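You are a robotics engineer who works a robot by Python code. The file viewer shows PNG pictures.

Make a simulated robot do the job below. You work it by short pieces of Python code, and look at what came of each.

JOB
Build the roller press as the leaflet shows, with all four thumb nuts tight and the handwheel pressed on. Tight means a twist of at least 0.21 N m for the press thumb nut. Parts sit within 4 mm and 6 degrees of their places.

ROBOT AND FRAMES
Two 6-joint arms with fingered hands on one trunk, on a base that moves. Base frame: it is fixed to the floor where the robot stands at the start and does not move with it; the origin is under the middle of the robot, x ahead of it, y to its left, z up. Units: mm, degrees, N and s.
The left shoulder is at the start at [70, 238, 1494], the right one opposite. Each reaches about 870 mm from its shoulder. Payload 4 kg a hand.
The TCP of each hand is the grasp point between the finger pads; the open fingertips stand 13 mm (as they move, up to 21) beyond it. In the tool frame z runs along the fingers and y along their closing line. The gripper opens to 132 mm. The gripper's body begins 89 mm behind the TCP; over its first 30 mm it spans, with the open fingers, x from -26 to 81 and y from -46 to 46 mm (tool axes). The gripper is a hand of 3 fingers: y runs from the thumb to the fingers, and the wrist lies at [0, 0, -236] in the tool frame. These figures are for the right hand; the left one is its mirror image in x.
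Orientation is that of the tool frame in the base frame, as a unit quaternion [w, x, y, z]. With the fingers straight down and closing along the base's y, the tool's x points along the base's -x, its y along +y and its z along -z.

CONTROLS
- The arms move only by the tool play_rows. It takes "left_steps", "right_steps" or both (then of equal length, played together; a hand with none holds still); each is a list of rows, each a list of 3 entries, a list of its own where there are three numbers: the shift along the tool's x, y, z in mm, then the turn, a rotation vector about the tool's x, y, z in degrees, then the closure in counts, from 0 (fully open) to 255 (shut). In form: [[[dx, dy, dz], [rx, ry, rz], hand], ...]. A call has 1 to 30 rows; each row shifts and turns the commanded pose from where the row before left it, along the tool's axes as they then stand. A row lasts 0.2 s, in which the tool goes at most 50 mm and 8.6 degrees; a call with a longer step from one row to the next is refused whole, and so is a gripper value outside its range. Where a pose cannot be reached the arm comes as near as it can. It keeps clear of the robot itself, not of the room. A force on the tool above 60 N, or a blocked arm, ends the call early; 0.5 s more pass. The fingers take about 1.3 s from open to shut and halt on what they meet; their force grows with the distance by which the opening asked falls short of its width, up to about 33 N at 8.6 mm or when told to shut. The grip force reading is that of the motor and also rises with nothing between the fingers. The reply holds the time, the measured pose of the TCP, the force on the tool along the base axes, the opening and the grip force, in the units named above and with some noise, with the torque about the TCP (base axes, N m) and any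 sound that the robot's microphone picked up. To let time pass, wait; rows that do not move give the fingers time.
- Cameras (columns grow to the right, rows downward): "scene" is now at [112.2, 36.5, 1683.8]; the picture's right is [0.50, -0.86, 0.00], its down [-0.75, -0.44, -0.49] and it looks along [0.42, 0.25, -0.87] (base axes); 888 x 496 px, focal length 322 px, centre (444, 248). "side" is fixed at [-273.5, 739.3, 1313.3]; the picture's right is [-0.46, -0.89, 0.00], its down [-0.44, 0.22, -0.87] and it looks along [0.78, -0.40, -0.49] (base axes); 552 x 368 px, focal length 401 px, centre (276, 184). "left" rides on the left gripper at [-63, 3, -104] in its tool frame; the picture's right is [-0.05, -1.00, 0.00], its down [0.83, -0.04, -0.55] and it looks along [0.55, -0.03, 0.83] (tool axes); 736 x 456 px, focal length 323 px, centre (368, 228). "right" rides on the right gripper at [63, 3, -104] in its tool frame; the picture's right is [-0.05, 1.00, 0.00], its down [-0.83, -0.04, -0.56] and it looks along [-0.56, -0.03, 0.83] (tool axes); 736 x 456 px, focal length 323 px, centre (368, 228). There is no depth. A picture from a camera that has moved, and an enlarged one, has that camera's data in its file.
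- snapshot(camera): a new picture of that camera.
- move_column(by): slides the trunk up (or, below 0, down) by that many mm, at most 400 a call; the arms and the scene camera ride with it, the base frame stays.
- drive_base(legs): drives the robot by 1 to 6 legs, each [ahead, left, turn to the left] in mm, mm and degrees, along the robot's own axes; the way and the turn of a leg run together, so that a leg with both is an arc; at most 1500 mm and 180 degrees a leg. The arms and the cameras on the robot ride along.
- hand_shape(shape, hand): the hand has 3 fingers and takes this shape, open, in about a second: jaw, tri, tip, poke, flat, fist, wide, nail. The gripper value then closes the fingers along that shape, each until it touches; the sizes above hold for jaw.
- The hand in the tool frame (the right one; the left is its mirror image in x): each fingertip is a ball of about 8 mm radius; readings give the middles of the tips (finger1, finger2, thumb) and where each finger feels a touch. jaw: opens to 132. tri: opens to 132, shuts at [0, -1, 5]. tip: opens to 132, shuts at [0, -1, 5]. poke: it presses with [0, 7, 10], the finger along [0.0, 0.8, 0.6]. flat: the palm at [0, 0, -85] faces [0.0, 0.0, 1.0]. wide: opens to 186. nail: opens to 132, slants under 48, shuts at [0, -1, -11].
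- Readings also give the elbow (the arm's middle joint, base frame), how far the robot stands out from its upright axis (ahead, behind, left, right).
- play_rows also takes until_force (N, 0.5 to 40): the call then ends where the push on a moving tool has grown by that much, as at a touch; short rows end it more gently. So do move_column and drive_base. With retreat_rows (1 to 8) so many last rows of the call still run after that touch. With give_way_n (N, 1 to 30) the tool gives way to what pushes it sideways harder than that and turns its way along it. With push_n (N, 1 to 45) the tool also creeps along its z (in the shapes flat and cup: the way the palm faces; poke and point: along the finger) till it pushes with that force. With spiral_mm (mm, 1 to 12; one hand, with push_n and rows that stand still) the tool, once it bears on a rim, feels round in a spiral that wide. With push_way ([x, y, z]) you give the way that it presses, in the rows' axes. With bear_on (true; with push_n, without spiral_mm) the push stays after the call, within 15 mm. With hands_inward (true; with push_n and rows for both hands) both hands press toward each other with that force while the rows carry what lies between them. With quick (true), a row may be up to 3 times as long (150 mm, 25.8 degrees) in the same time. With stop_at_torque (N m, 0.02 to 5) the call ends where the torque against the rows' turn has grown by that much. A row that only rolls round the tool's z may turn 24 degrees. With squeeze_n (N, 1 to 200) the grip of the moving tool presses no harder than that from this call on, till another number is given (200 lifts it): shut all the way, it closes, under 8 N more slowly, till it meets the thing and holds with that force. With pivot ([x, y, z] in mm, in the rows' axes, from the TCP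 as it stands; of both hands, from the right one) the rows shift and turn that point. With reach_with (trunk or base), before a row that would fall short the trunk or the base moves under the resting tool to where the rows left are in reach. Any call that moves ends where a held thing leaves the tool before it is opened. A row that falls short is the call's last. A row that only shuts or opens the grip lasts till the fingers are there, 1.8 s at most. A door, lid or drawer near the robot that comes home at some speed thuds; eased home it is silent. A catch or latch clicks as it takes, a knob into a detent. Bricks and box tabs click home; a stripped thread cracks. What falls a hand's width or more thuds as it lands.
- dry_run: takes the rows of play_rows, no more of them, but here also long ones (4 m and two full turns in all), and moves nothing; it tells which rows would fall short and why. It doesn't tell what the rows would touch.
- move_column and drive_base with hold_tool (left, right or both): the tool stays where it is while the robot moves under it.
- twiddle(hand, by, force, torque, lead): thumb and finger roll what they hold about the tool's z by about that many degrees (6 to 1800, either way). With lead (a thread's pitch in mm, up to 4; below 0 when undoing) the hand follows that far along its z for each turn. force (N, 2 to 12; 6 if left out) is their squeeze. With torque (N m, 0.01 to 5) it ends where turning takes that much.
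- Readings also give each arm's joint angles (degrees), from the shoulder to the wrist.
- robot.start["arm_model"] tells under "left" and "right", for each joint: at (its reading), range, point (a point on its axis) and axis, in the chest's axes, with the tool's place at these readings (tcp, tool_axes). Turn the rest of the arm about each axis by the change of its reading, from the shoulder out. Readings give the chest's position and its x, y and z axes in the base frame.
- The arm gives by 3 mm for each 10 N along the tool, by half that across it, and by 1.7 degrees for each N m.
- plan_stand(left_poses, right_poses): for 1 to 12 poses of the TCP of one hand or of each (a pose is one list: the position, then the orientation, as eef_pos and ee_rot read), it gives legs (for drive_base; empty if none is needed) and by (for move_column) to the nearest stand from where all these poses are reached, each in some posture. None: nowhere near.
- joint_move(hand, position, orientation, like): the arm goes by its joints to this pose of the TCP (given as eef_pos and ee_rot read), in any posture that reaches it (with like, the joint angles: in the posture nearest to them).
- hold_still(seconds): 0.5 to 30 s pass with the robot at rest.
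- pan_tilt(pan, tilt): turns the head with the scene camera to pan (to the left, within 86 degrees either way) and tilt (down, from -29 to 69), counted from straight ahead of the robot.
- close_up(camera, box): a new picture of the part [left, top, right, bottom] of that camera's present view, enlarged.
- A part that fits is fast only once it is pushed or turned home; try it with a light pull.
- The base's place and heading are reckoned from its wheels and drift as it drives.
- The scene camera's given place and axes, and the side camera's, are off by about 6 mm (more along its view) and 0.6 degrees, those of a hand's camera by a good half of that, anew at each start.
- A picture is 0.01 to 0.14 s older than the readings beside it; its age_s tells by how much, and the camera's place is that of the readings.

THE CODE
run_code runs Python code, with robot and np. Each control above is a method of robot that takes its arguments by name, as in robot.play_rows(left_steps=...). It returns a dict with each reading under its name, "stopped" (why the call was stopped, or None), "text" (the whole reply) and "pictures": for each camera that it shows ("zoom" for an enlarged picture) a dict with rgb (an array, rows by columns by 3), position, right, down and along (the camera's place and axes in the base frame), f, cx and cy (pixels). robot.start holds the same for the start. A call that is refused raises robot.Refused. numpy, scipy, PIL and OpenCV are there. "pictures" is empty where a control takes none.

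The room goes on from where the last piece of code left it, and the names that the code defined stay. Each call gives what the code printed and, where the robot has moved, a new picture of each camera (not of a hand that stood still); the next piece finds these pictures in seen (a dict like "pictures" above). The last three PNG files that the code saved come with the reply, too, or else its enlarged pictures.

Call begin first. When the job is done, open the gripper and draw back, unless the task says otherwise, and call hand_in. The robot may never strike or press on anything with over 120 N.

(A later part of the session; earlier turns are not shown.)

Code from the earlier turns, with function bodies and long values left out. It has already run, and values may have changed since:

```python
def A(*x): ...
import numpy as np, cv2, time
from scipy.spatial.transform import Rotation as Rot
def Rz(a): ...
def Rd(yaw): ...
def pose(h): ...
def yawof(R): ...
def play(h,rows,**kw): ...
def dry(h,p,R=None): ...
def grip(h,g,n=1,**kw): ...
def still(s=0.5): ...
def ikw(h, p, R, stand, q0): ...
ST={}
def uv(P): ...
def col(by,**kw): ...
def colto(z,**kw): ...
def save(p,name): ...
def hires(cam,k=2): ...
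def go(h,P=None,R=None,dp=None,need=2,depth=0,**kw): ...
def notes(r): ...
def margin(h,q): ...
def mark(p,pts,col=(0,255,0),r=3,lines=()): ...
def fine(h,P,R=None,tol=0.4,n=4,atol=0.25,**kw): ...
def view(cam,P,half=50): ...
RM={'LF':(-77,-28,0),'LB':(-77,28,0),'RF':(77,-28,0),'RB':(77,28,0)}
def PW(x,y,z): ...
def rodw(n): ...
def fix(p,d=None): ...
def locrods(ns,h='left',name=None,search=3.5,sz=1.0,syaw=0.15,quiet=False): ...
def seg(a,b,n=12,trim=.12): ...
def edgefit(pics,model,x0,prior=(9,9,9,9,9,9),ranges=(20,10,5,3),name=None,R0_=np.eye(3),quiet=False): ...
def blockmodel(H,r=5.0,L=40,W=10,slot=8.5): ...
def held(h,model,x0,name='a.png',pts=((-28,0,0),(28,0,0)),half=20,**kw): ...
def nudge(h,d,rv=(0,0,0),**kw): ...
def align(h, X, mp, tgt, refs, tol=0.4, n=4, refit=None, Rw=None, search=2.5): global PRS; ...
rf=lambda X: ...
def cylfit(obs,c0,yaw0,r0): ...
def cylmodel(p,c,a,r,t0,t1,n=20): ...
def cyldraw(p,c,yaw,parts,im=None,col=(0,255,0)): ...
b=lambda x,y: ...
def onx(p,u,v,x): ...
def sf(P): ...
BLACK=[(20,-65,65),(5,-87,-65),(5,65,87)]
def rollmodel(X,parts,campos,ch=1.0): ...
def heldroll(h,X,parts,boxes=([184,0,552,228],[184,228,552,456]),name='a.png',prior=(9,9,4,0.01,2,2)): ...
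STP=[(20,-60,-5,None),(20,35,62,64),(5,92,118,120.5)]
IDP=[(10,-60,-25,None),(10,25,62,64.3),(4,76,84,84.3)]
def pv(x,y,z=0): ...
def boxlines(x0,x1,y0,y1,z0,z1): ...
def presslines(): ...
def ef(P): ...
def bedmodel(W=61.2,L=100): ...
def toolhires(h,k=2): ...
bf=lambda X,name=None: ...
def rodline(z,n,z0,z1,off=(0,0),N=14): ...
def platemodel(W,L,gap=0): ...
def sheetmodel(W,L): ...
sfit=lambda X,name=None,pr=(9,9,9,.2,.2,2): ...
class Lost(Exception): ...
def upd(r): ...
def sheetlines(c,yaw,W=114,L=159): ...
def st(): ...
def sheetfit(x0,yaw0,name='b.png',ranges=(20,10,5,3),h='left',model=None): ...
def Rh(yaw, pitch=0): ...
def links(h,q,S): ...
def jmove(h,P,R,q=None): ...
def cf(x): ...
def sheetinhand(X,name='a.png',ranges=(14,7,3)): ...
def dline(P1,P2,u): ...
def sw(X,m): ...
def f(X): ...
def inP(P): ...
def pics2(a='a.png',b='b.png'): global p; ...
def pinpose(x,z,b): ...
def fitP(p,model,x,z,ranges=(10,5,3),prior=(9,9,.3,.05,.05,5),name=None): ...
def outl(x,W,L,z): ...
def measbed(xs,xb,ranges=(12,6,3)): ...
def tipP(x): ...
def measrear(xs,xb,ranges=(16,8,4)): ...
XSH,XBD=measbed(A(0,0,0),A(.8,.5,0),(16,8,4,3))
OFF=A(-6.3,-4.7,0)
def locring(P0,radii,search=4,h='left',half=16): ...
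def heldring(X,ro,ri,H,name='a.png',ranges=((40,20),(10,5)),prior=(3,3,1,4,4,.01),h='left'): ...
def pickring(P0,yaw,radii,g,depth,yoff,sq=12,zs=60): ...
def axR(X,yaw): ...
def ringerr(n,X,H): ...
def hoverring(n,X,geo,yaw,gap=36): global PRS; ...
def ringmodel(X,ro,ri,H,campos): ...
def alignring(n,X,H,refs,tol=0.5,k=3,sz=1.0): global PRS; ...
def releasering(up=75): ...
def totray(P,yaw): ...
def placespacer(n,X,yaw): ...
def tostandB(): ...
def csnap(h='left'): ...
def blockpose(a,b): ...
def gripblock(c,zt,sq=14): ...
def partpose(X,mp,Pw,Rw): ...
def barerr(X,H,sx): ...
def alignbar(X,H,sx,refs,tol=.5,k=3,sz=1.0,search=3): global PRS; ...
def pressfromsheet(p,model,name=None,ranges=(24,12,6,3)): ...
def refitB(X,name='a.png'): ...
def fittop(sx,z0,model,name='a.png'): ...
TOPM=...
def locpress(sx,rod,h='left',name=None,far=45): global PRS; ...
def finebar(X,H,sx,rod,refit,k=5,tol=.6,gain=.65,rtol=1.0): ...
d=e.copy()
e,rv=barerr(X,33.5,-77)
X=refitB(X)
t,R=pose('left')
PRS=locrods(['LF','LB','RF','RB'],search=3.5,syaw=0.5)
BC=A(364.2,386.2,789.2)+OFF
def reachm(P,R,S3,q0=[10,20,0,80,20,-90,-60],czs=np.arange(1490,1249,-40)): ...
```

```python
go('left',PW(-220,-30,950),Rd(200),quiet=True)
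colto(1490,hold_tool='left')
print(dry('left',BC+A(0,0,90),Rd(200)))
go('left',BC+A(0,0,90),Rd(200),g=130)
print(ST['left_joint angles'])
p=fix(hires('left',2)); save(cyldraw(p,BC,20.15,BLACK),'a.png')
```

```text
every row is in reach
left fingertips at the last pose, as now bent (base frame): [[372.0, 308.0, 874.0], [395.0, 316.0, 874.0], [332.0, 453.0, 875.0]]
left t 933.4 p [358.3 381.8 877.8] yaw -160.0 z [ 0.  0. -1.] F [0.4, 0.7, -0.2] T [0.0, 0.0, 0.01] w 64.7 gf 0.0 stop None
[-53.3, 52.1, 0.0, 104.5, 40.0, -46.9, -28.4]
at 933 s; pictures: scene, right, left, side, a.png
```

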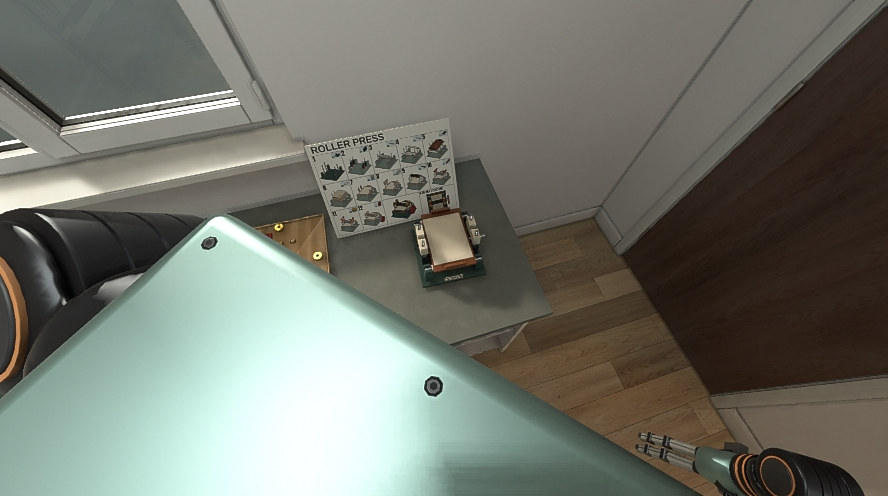

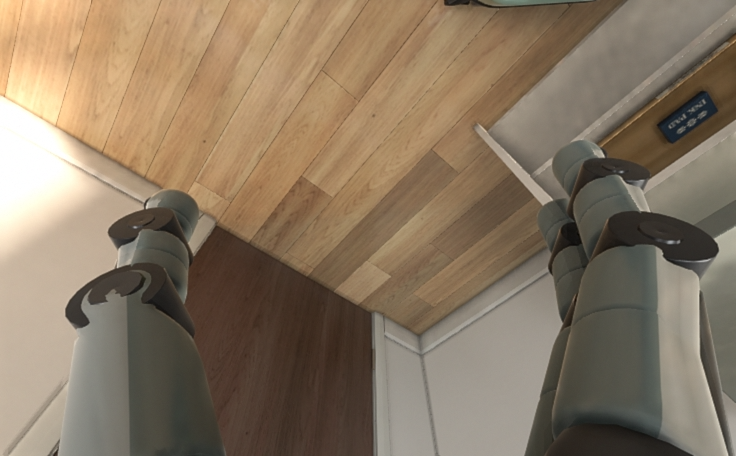

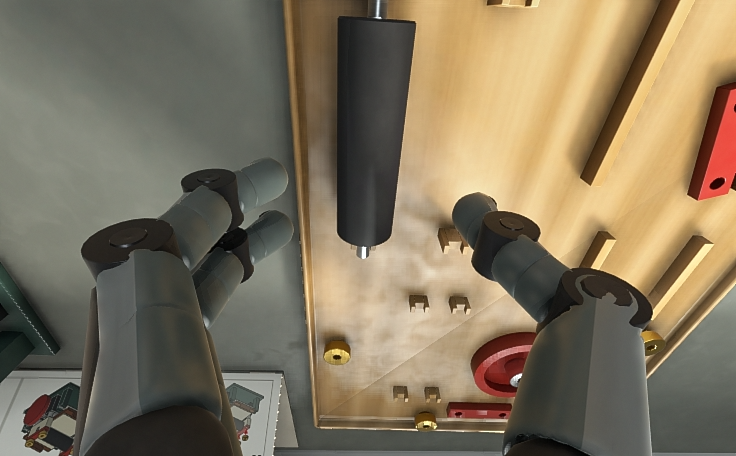

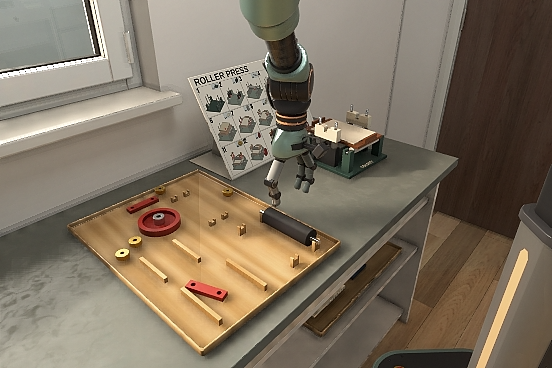

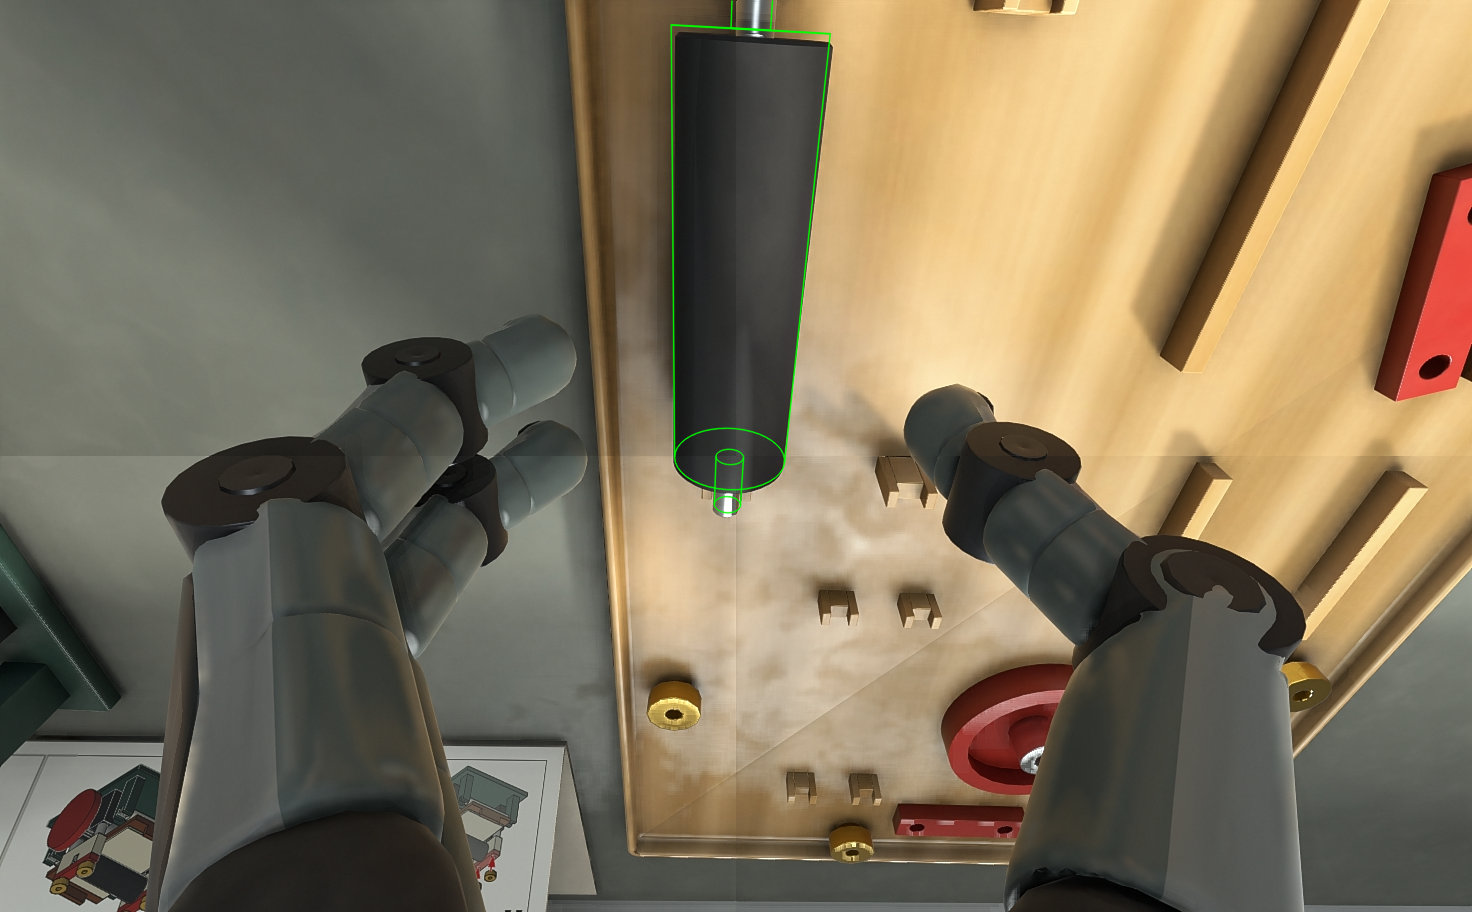

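```python
BKP=[(20,-58,-25,-64.8),(20,25,60,64.3),(5,78,85,86.3)]
t,R=pose('left'); X=heldroll('left',np.r_[R.T@(BC+A(1.7,1.4,0)-t),0,0,0],BKP,prior=(9,9,.3,.01,.1,2),name='b.png')
BC2=t+R@X[:3]; yw=yawof(R@Rot.from_rotvec(np.radians(X[3:])).as_matrix())+360; print(BC2,yw)
R=Rd(yw); T=BC2-R@A(0,-.5,0)
go('left',[T[0],T[1],830],R,g=148,step=15); fine('left',[T[0],T[1],830],R,n=2)
r=col(792-pose('left')[0][2],until_force=3); st()
if not r['stopped']:
    r=play('left',[[[0,0,0],[0,0,0],255]]*2,squeeze_n=20); notes(r); still(.5); st()
    t,R=pose('left'); X=np.r_[R.T@(BC2-t),0,0,0]
    r=col(40,until_force=8); still(.5); st(); print(ST['left_mean force'])
    X=heldroll('left',X,BKP,name='a.png')
```

```text
fit [ 0.53  0.15 87.6  -0.    0.11  0.43] med res 0.40 161
[358.96 382.21 790.2 ] 199.60768289223117
left t 934.6 p [359.  381.2 830.1] yaw -160.5 z [-0.   -0.01 -1.  ] F [-0.3, -0.9, -0.2] T [-0.02, -0.04, -0.03] w 55.1 gf 0.1 stop None
left fine 2 at [360.1 381.8 831. ] err [0.97 0.06 1.  ] aerr 0.56 F [0.5, 0.4, 0.3]
  t 938.4 w 55.5 gf 0.1 z 791.5 F [0.1, 0.4, 0.4] tips [[-11.2, 35.7, 4.9], [11.0, 35.7, 5.3], [0.2, -36.8, 4.3]] touch None
  t 940.6 w 34.8 gf 19.5 z 791.0 F [-1.4, -0.2, 0.8] tips [[-11.9, 24.4, 5.1], [12.1, 24.2, 4.7], [0.1, -25.8, 4.3]] touch [[-10.8, 19.4, 5.5], [12.1, 19.8, 4.8], [-0.8, -20.6, 4.7]]
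  t 944.1 w 34.7 gf 19.7 z 831.0 F [-0.9, -0.6, -3.0] tips [[-11.9, 24.4, 5.1], [12.1, 24.2, 4.7], [0.1, -25.8, 4.3]] touch [[-10.3, 19.8, 5.1], [11.7, 19.6, 4.2], [-0.1, -19.3, 4.7]]
[0.23, 0.3, -3.67]
fit [-1.13 -0.02  2.55 -0.    0.05  0.47] med res 0.39 162
at 944 s; pictures: scene, left, side, b.png, a.png
```

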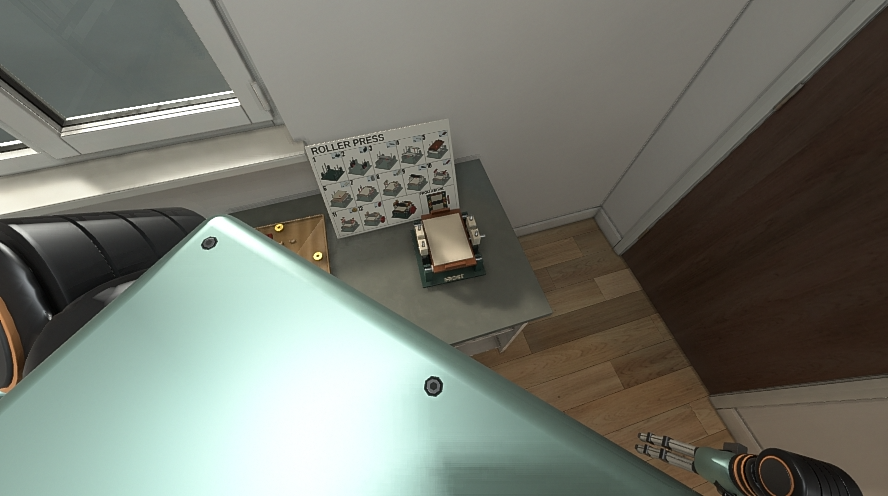

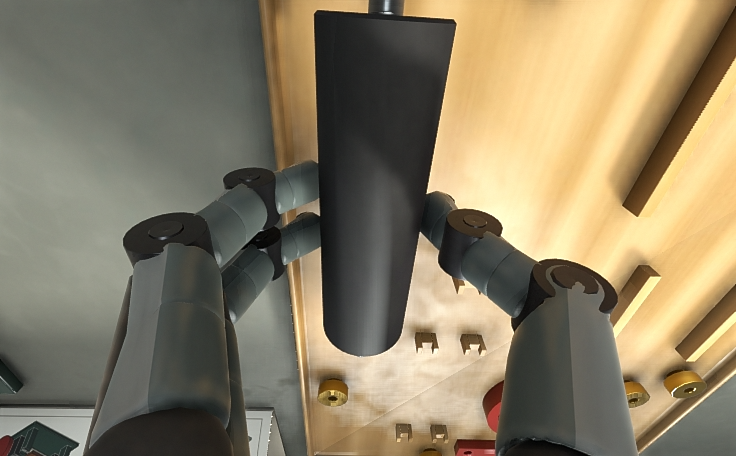

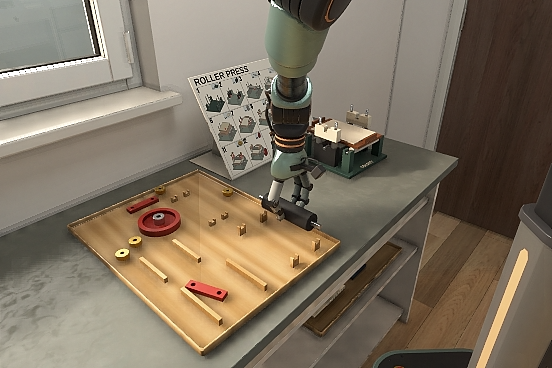

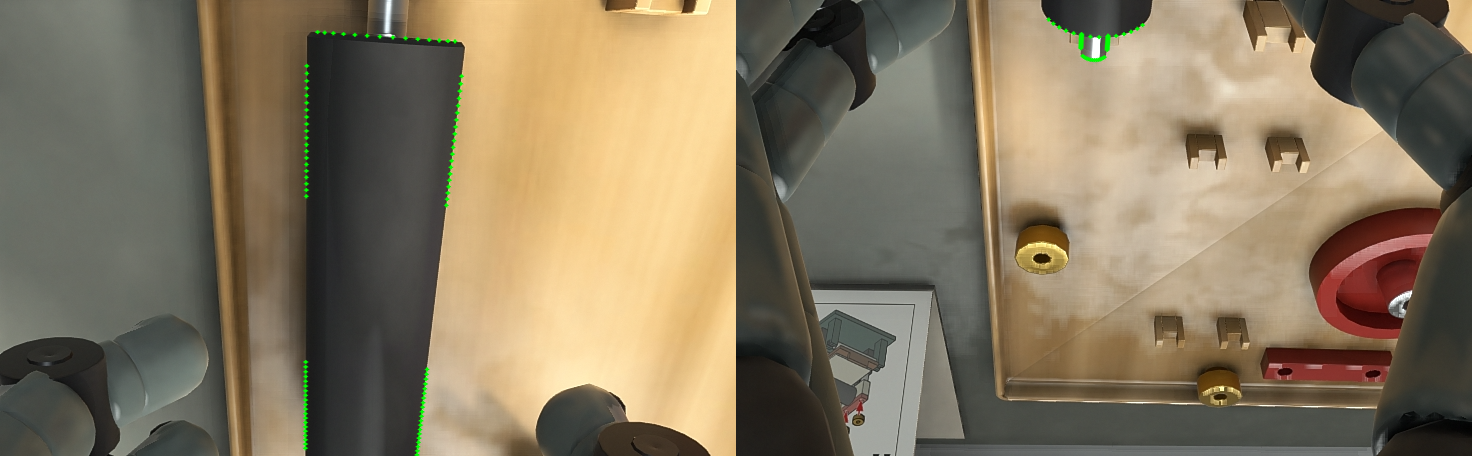

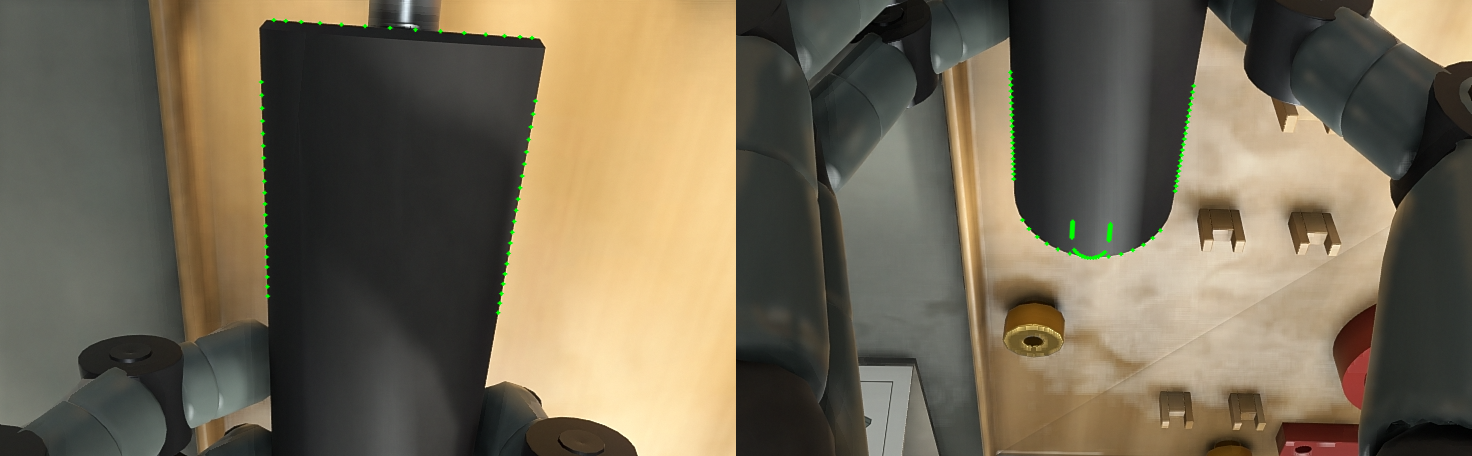

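```python
BKP=[(20,-58,-25,-64.8),(20,25,60,64.3)]
go('left',dp=[0,0,40],step=20,quiet=True)
go('left',PW(-230,-60,940),Rd(150),step=30,astep=6,quiet=True); st()
X=heldroll('left',X,BKP,name='a.png')
Rw=Rd(PRS[3]+90)
T,Rt=partpose(X,(0,0,0),PW(0,0,950),Rw)
go('left',T,Rt,step=30,astep=6); st()
X=heldroll('left',X,BKP,name='a.png')
def blines(z=886.5):
    return [[PW(sx*a,y,z) for a,y in((67.7,s*40),(87.7,s*40),(87.7,s*8.5),(67.7,s*8.5),(67.7,s*40))] for sx in(-1,1) for s in(-1,1)]
p=fix(hires('left',2)); save(mark(p,[rodw(n) for n in RM],lines=outl(XSH,57,79.5,854.3)+blines()),'b.png')
```

```text
t 947.7 w 34.7 gf 19.7 z 939.8 F [1.2, -0.3, -4.2] tips [[-11.9, 24.4, 5.1], [12.1, 24.2, 4.7], [0.1, -25.8, 4.3]] touch [[-10.8, 19.4, 5.0], [11.9, 20.1, 4.5], [-0.2, -19.8, 4.3]]
fit [-1.07 -0.02  2.53 -0.    0.06  0.45] med res 0.04 108
left t 949.8 p [634.4  40.7 955. ] yaw 108.0 z [ 0.  0. -1.] F [0.0, 0.1, -4.0] T [-0.04, -0.02, -0.02] w 34.7 gf 20.1 stop None
  t 949.8 w 34.7 gf 20.1 z 955.0 F [0.0, 0.1, -4.0] tips [[-11.9, 24.4, 5.1], [12.1, 24.2, 4.7], [0.1, -25.8, 4.3]] touch [[-10.7, 19.8, 4.8], [12.4, 19.9, 4.7], [-0.6, -19.9, 3.7]]
fit [-1.73 -0.03  2.66 -0.    0.23  0.45] med res 0.08 108
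at 950 s; pictures: scene, left, side, a.png, b.png
```

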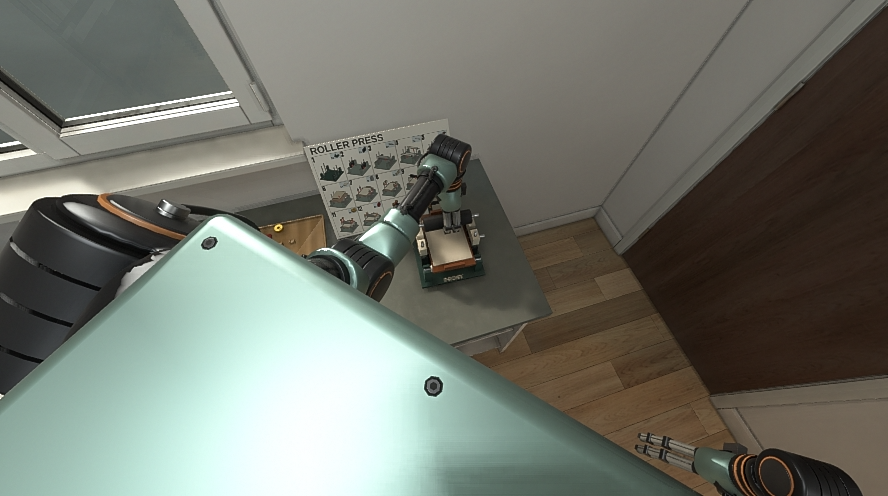

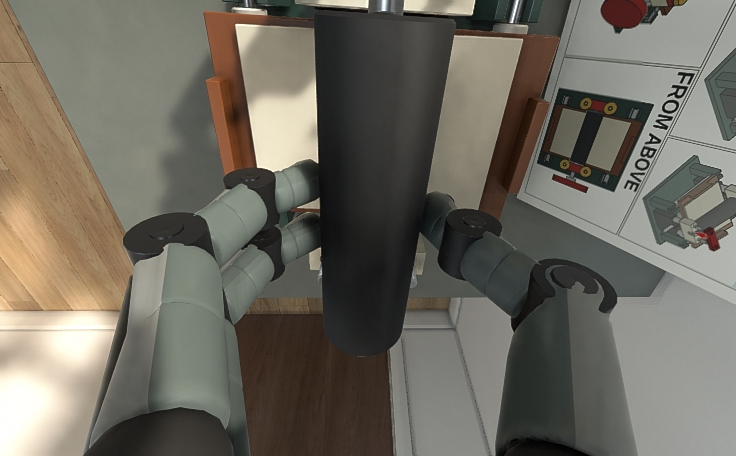

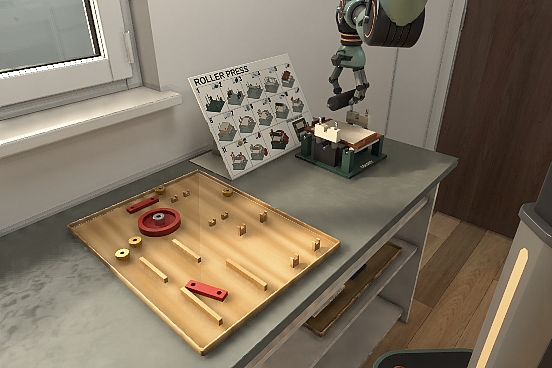

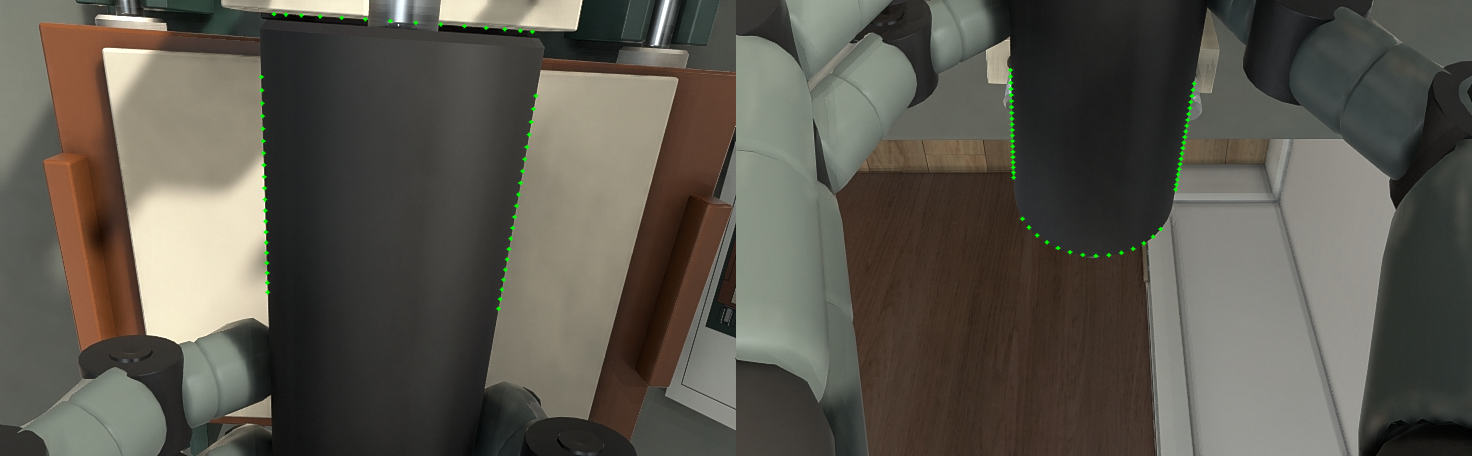

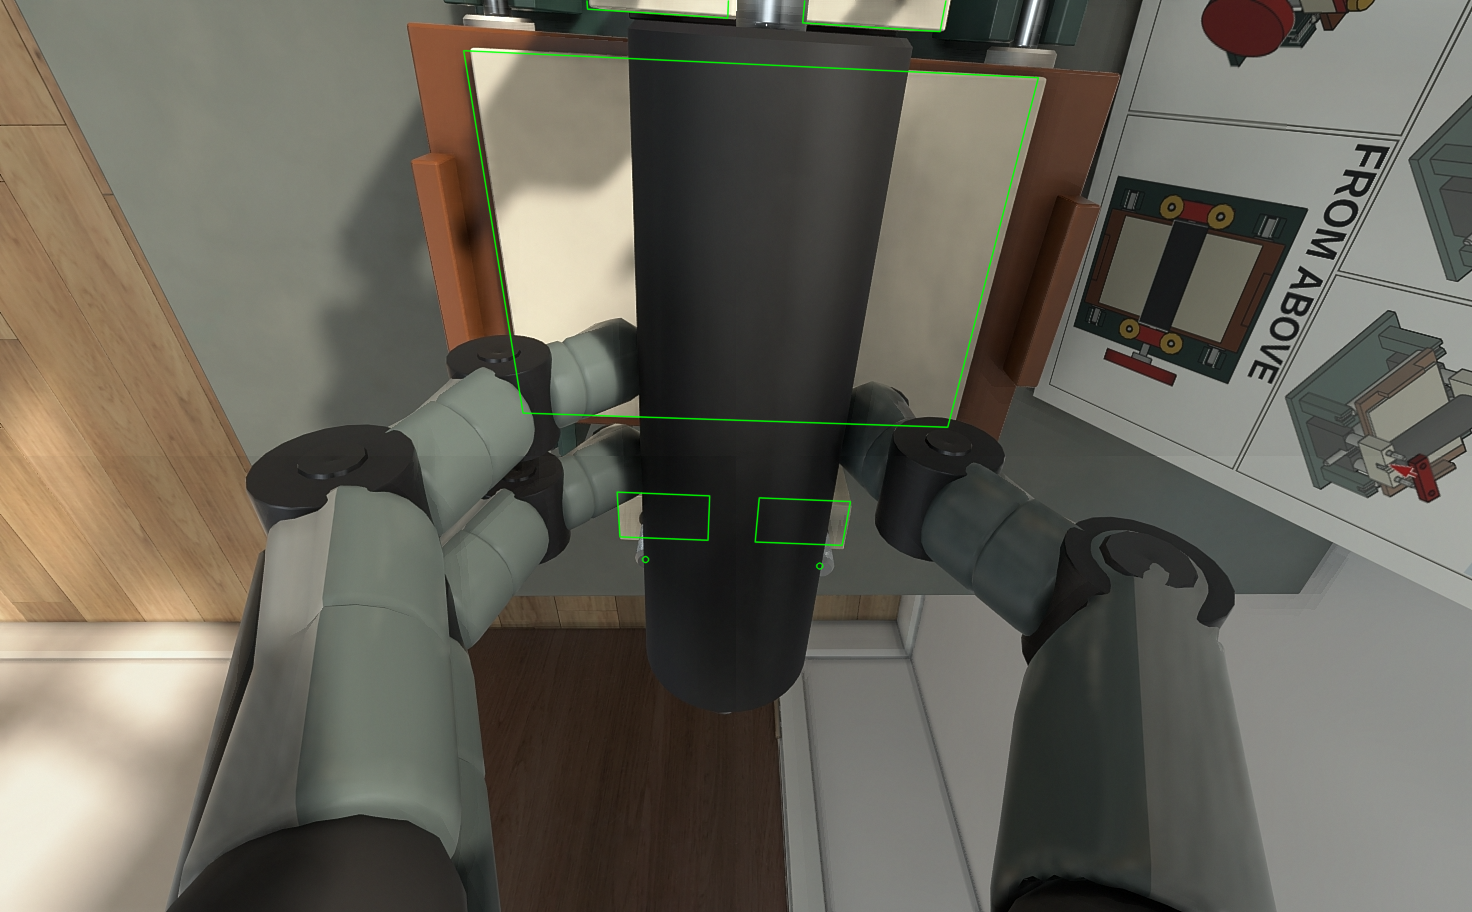

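```python
X=A(-1.07,-0.02,2.53,0,0.06,0.45)
RMDL=[seg((-52,s*79.5,0),(12,s*79.5,0),16,0) for s in(-1,1)]+[seg((-57,s*45,0),(-57,s*76,0),10,0) for s in(-1,1)]
def rollerr():
    global PRS
    p=fix(hires('left',2)); PRS=pressfromsheet(p,RMDL,None,(14,7,3))
    t,R=pose('left'); e=PW(0,0,875)-(t+R@X[:3])
    rv=np.degrees(Rot.from_matrix(Rd(PRS[3]+90)@(R@Rot.from_rotvec(np.radians(X[3:6])).as_matrix()).T).as_rotvec())
    print('  err',(Rz(PRS[3]-90).T@e).round(2),'rot',rv.round(2),PRS); return e,rv,p
e,rv,p=rollerr()
nudge('left',[e[0]*.9,e[1]*.9,0],rv if np.abs(rv).max()>.6 else rv*0)
col(e[2]+37,until_force=3)
for i in range(4):
    e,rv,p=rollerr()
    if np.hypot(e[0],e[1])<.7 and abs(rv[2])<.6: break
    nudge('left',[e[0]*.7,e[1]*.7,0],[0,0,rv[2]*.8] if abs(rv[2])>.6 else rv*0)
save(mark(p,[rodw(n) for n in RM],lines=outl(XSH,57,79.5,854.3)+blines()),'b.png'); st()
save(view('scene',PW(0,0,900),130),'a.png')
```

```text
fit [637.63  42.88 854.47  -0.    -0.    -0.2 ] med res 0.01 52
  err [  0.75   4.   -77.33] rot [-0.06  0.25  0.  ] [638.14  42.22 909.34  17.53]
fit [637.17  41.47 852.66  -0.     0.     0.2 ] med res 0.01 52
  err [ -0.19   0.04 -36.94] rot [0.12 0.11 0.11] [637.68  40.81 907.53  17.73]
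  t 953.7 w 34.7 gf 20.4 z 912.8 F [-0.4, 0.6, -2.9] tips [[-11.9, 24.4, 5.1], [12.1, 24.2, 4.7], [0.1, -25.8, 4.3]] touch [[-10.5, 20.5, 5.0], [11.5, 19.8, 5.4], [-0.5, -19.4, 4.8]]
at 954 s; pictures: scene, right, left, side, b.png, a.png
```

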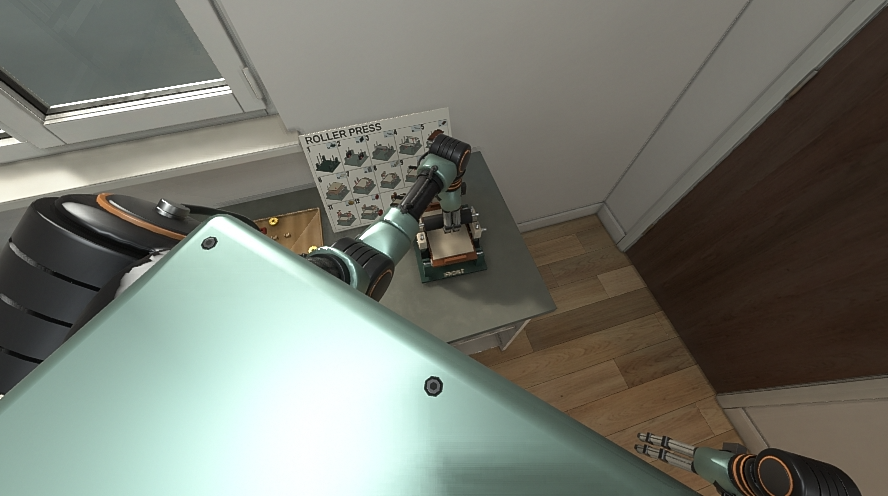

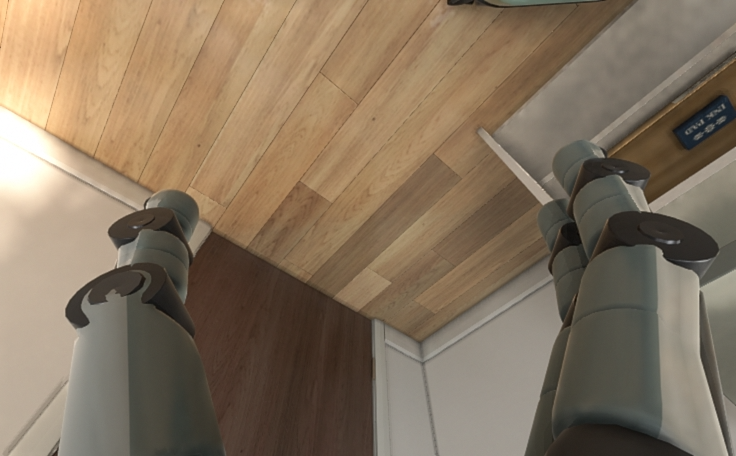

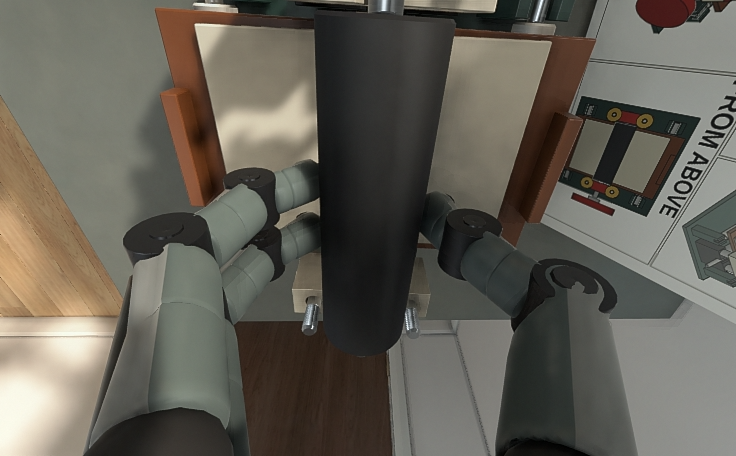

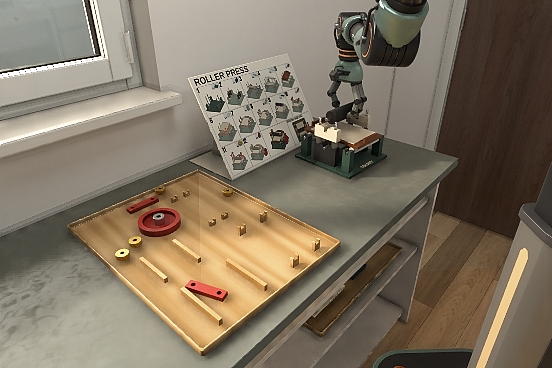

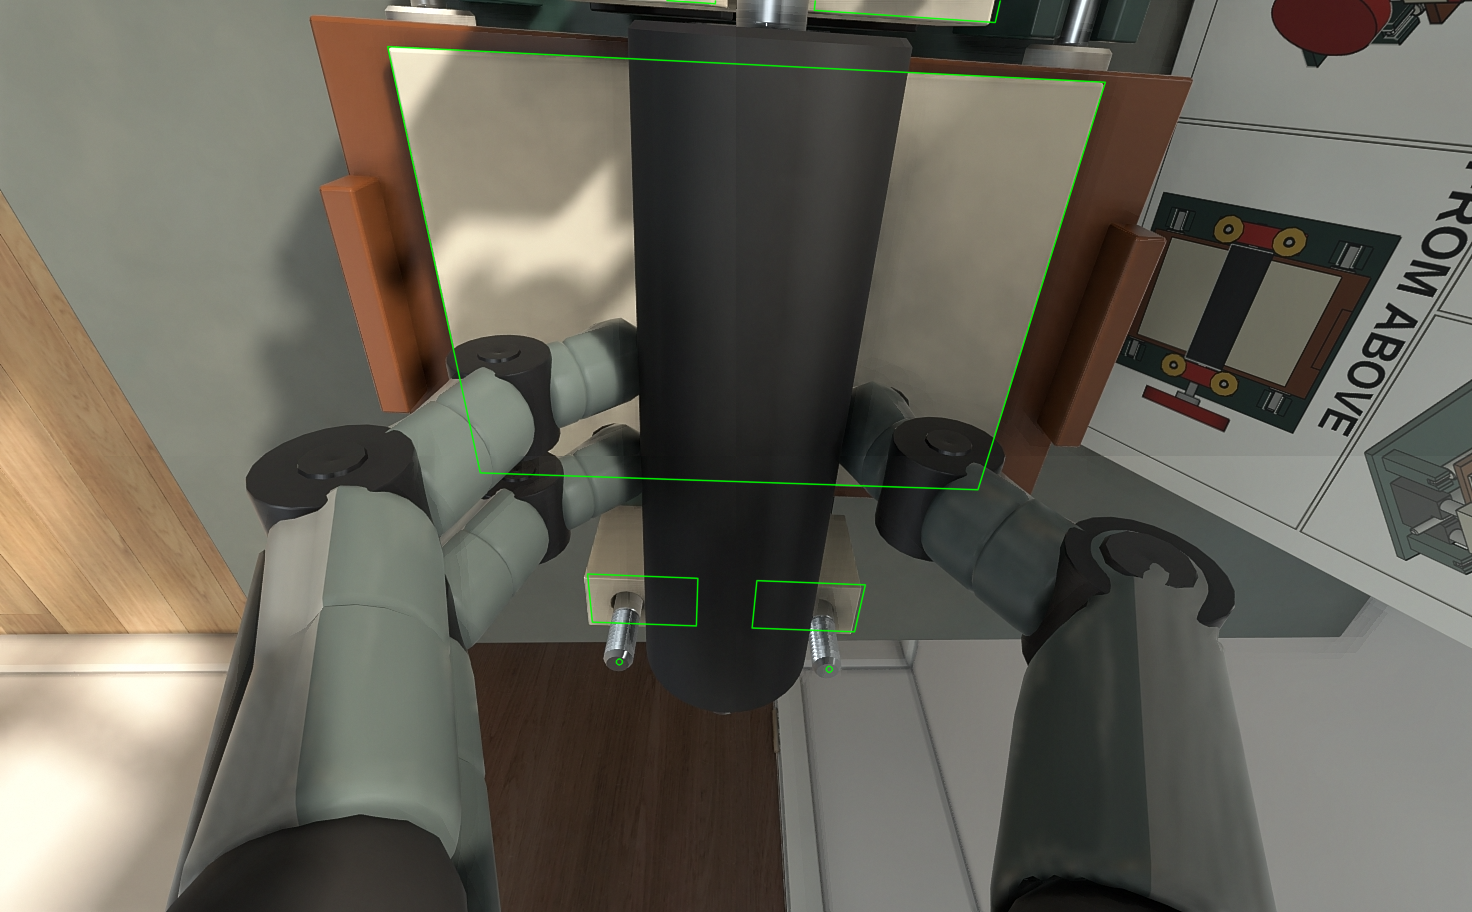

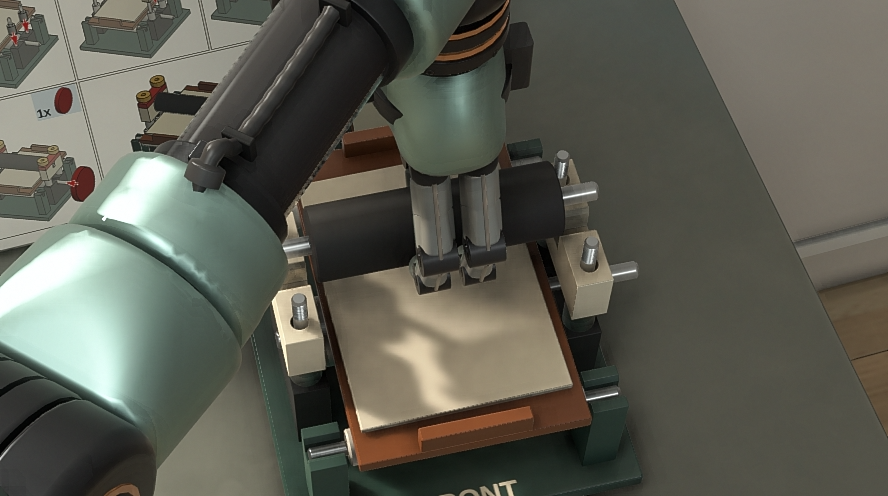

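```python
r=col(-41,until_force=3); still(.5); st(); print(ST['left_mean force'])
t,R=pose('left'); print('axis',inP(t+R@X[:3]))
save(view('scene',PW(0,0,880),130),'a.png')
```

```text
>> stopped: the force on the tool changed by as much as was asked; the commanded pose is now the measured one
  t 957.1 w 33.9 gf 19.8 z 879.8 F [0.1, 0.5, -2.5] tips [[-11.9, 24.4, 5.1], [12.1, 24.2, 4.7], [0.1, -25.8, 4.3]] touch [[-11.1, 19.1, 4.9], [12.3, 20.5, 5.0], [0.2, -20.1, 2.9]]
[-0.1, 0.5, -2.66]
axis [ -0.19  -0.24 878.94]
at 957 s; pictures: scene, right, left, side, a.png
```

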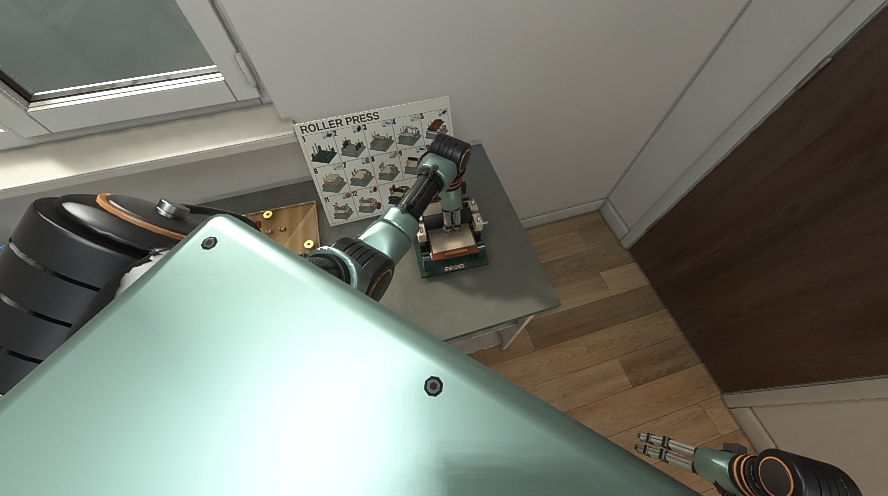

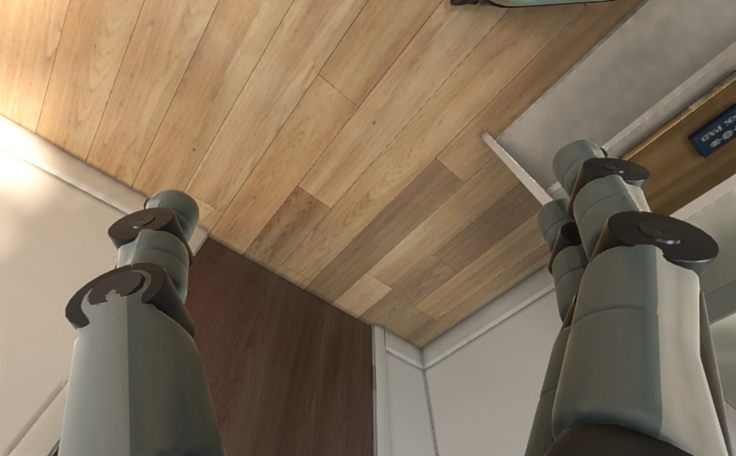

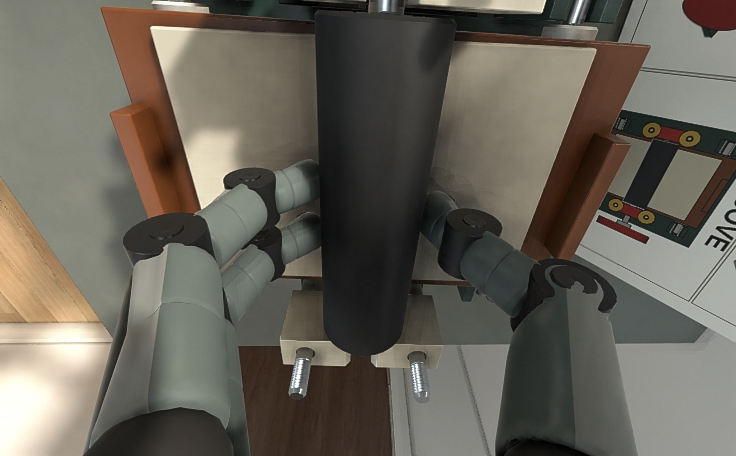

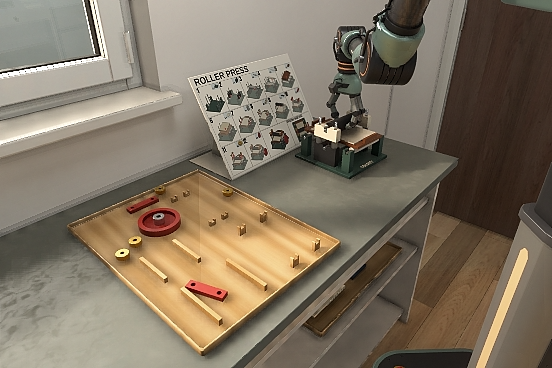

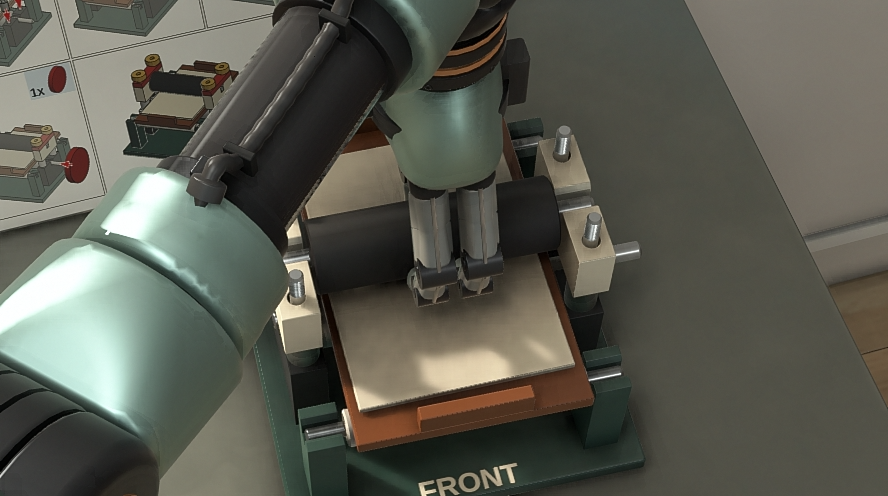

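```python
r=col(-4,until_force=4); still(.5); st(); print(ST['left_mean force'])
t,R=pose('left'); print('axis',inP(t+R@X[:3]))
grip('left',135); col(75,until_force=6)
grip('left',0)
go('left',PW(15,0,985),Rd(PRS[3]+90))
PRS=locrods(['RF','RB'],search=4,name='c.png')
t,R=pose('left'); Xr=heldroll('left',np.r_[R.T@(PW(0,0,876)-t),0,0,0],[(20,-56,56,None),(5,70,84,None),(5,-84,-70,None)],name='a.png',prior=(.1,3,4,.01,1,1)); print(inP(t+R@Xr[:3]))
p=fix(hires('left',2)); save(cyldraw(p,t+R@Xr[:3],PRS[3]-90,BLACK),'b.png')
```

```text
>> stopped: the force on the tool changed by as much as was asked; the commanded pose is now the measured one
  t 958.7 w 33.9 gf 19.7 z 879.2 F [-1.8, -0.5, -2.7] tips [[-11.9, 24.4, 5.1], [12.1, 24.2, 4.7], [0.1, -25.8, 4.3]] touch [[-11.0, 19.3, 4.7], [11.6, 20.1, 4.8], [0.0, -19.9, 4.6]]
[-0.55, -0.29, -2.44]
axis [  0.34   0.75 878.34]
left t 960.1 p [637.7  39.1 878.9] yaw 108.1 z [ 0. -0. -1.] F [-0.3, -1.0, 0.4] T [0.04, -0.04, 0.0] w 61.2 gf 0.0 stop None
left t 966.2 p [638.4  40.1 952.9] yaw 108.1 z [ 0. -0. -1.] F [-0.1, -0.2, -0.1] T [-0.03, 0.01, 0.01] w 131.7 gf 0.1 stop None
left t 967.0 p [642.9  26.4 982.6] yaw 107.5 z [-0. -0. -1.] F [0.4, -0.1, -0.7] T [0.0, 0.01, -0.04] w 132.0 gf 0.2 stop None
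press [637.15  41.22 908.04  17.74] shift [-0.53  0.41  0.51  0.01] res [ 0.2 -0.  -0.2  0.   0.5  0. ]
fit [-15.99  -0.35 107.3    0.     0.54   0.16] med res 0.54 74
[  0.     1.21 876.45]
at 967 s; pictures: scene, right, left, side, c.png, a.png, b.png
```

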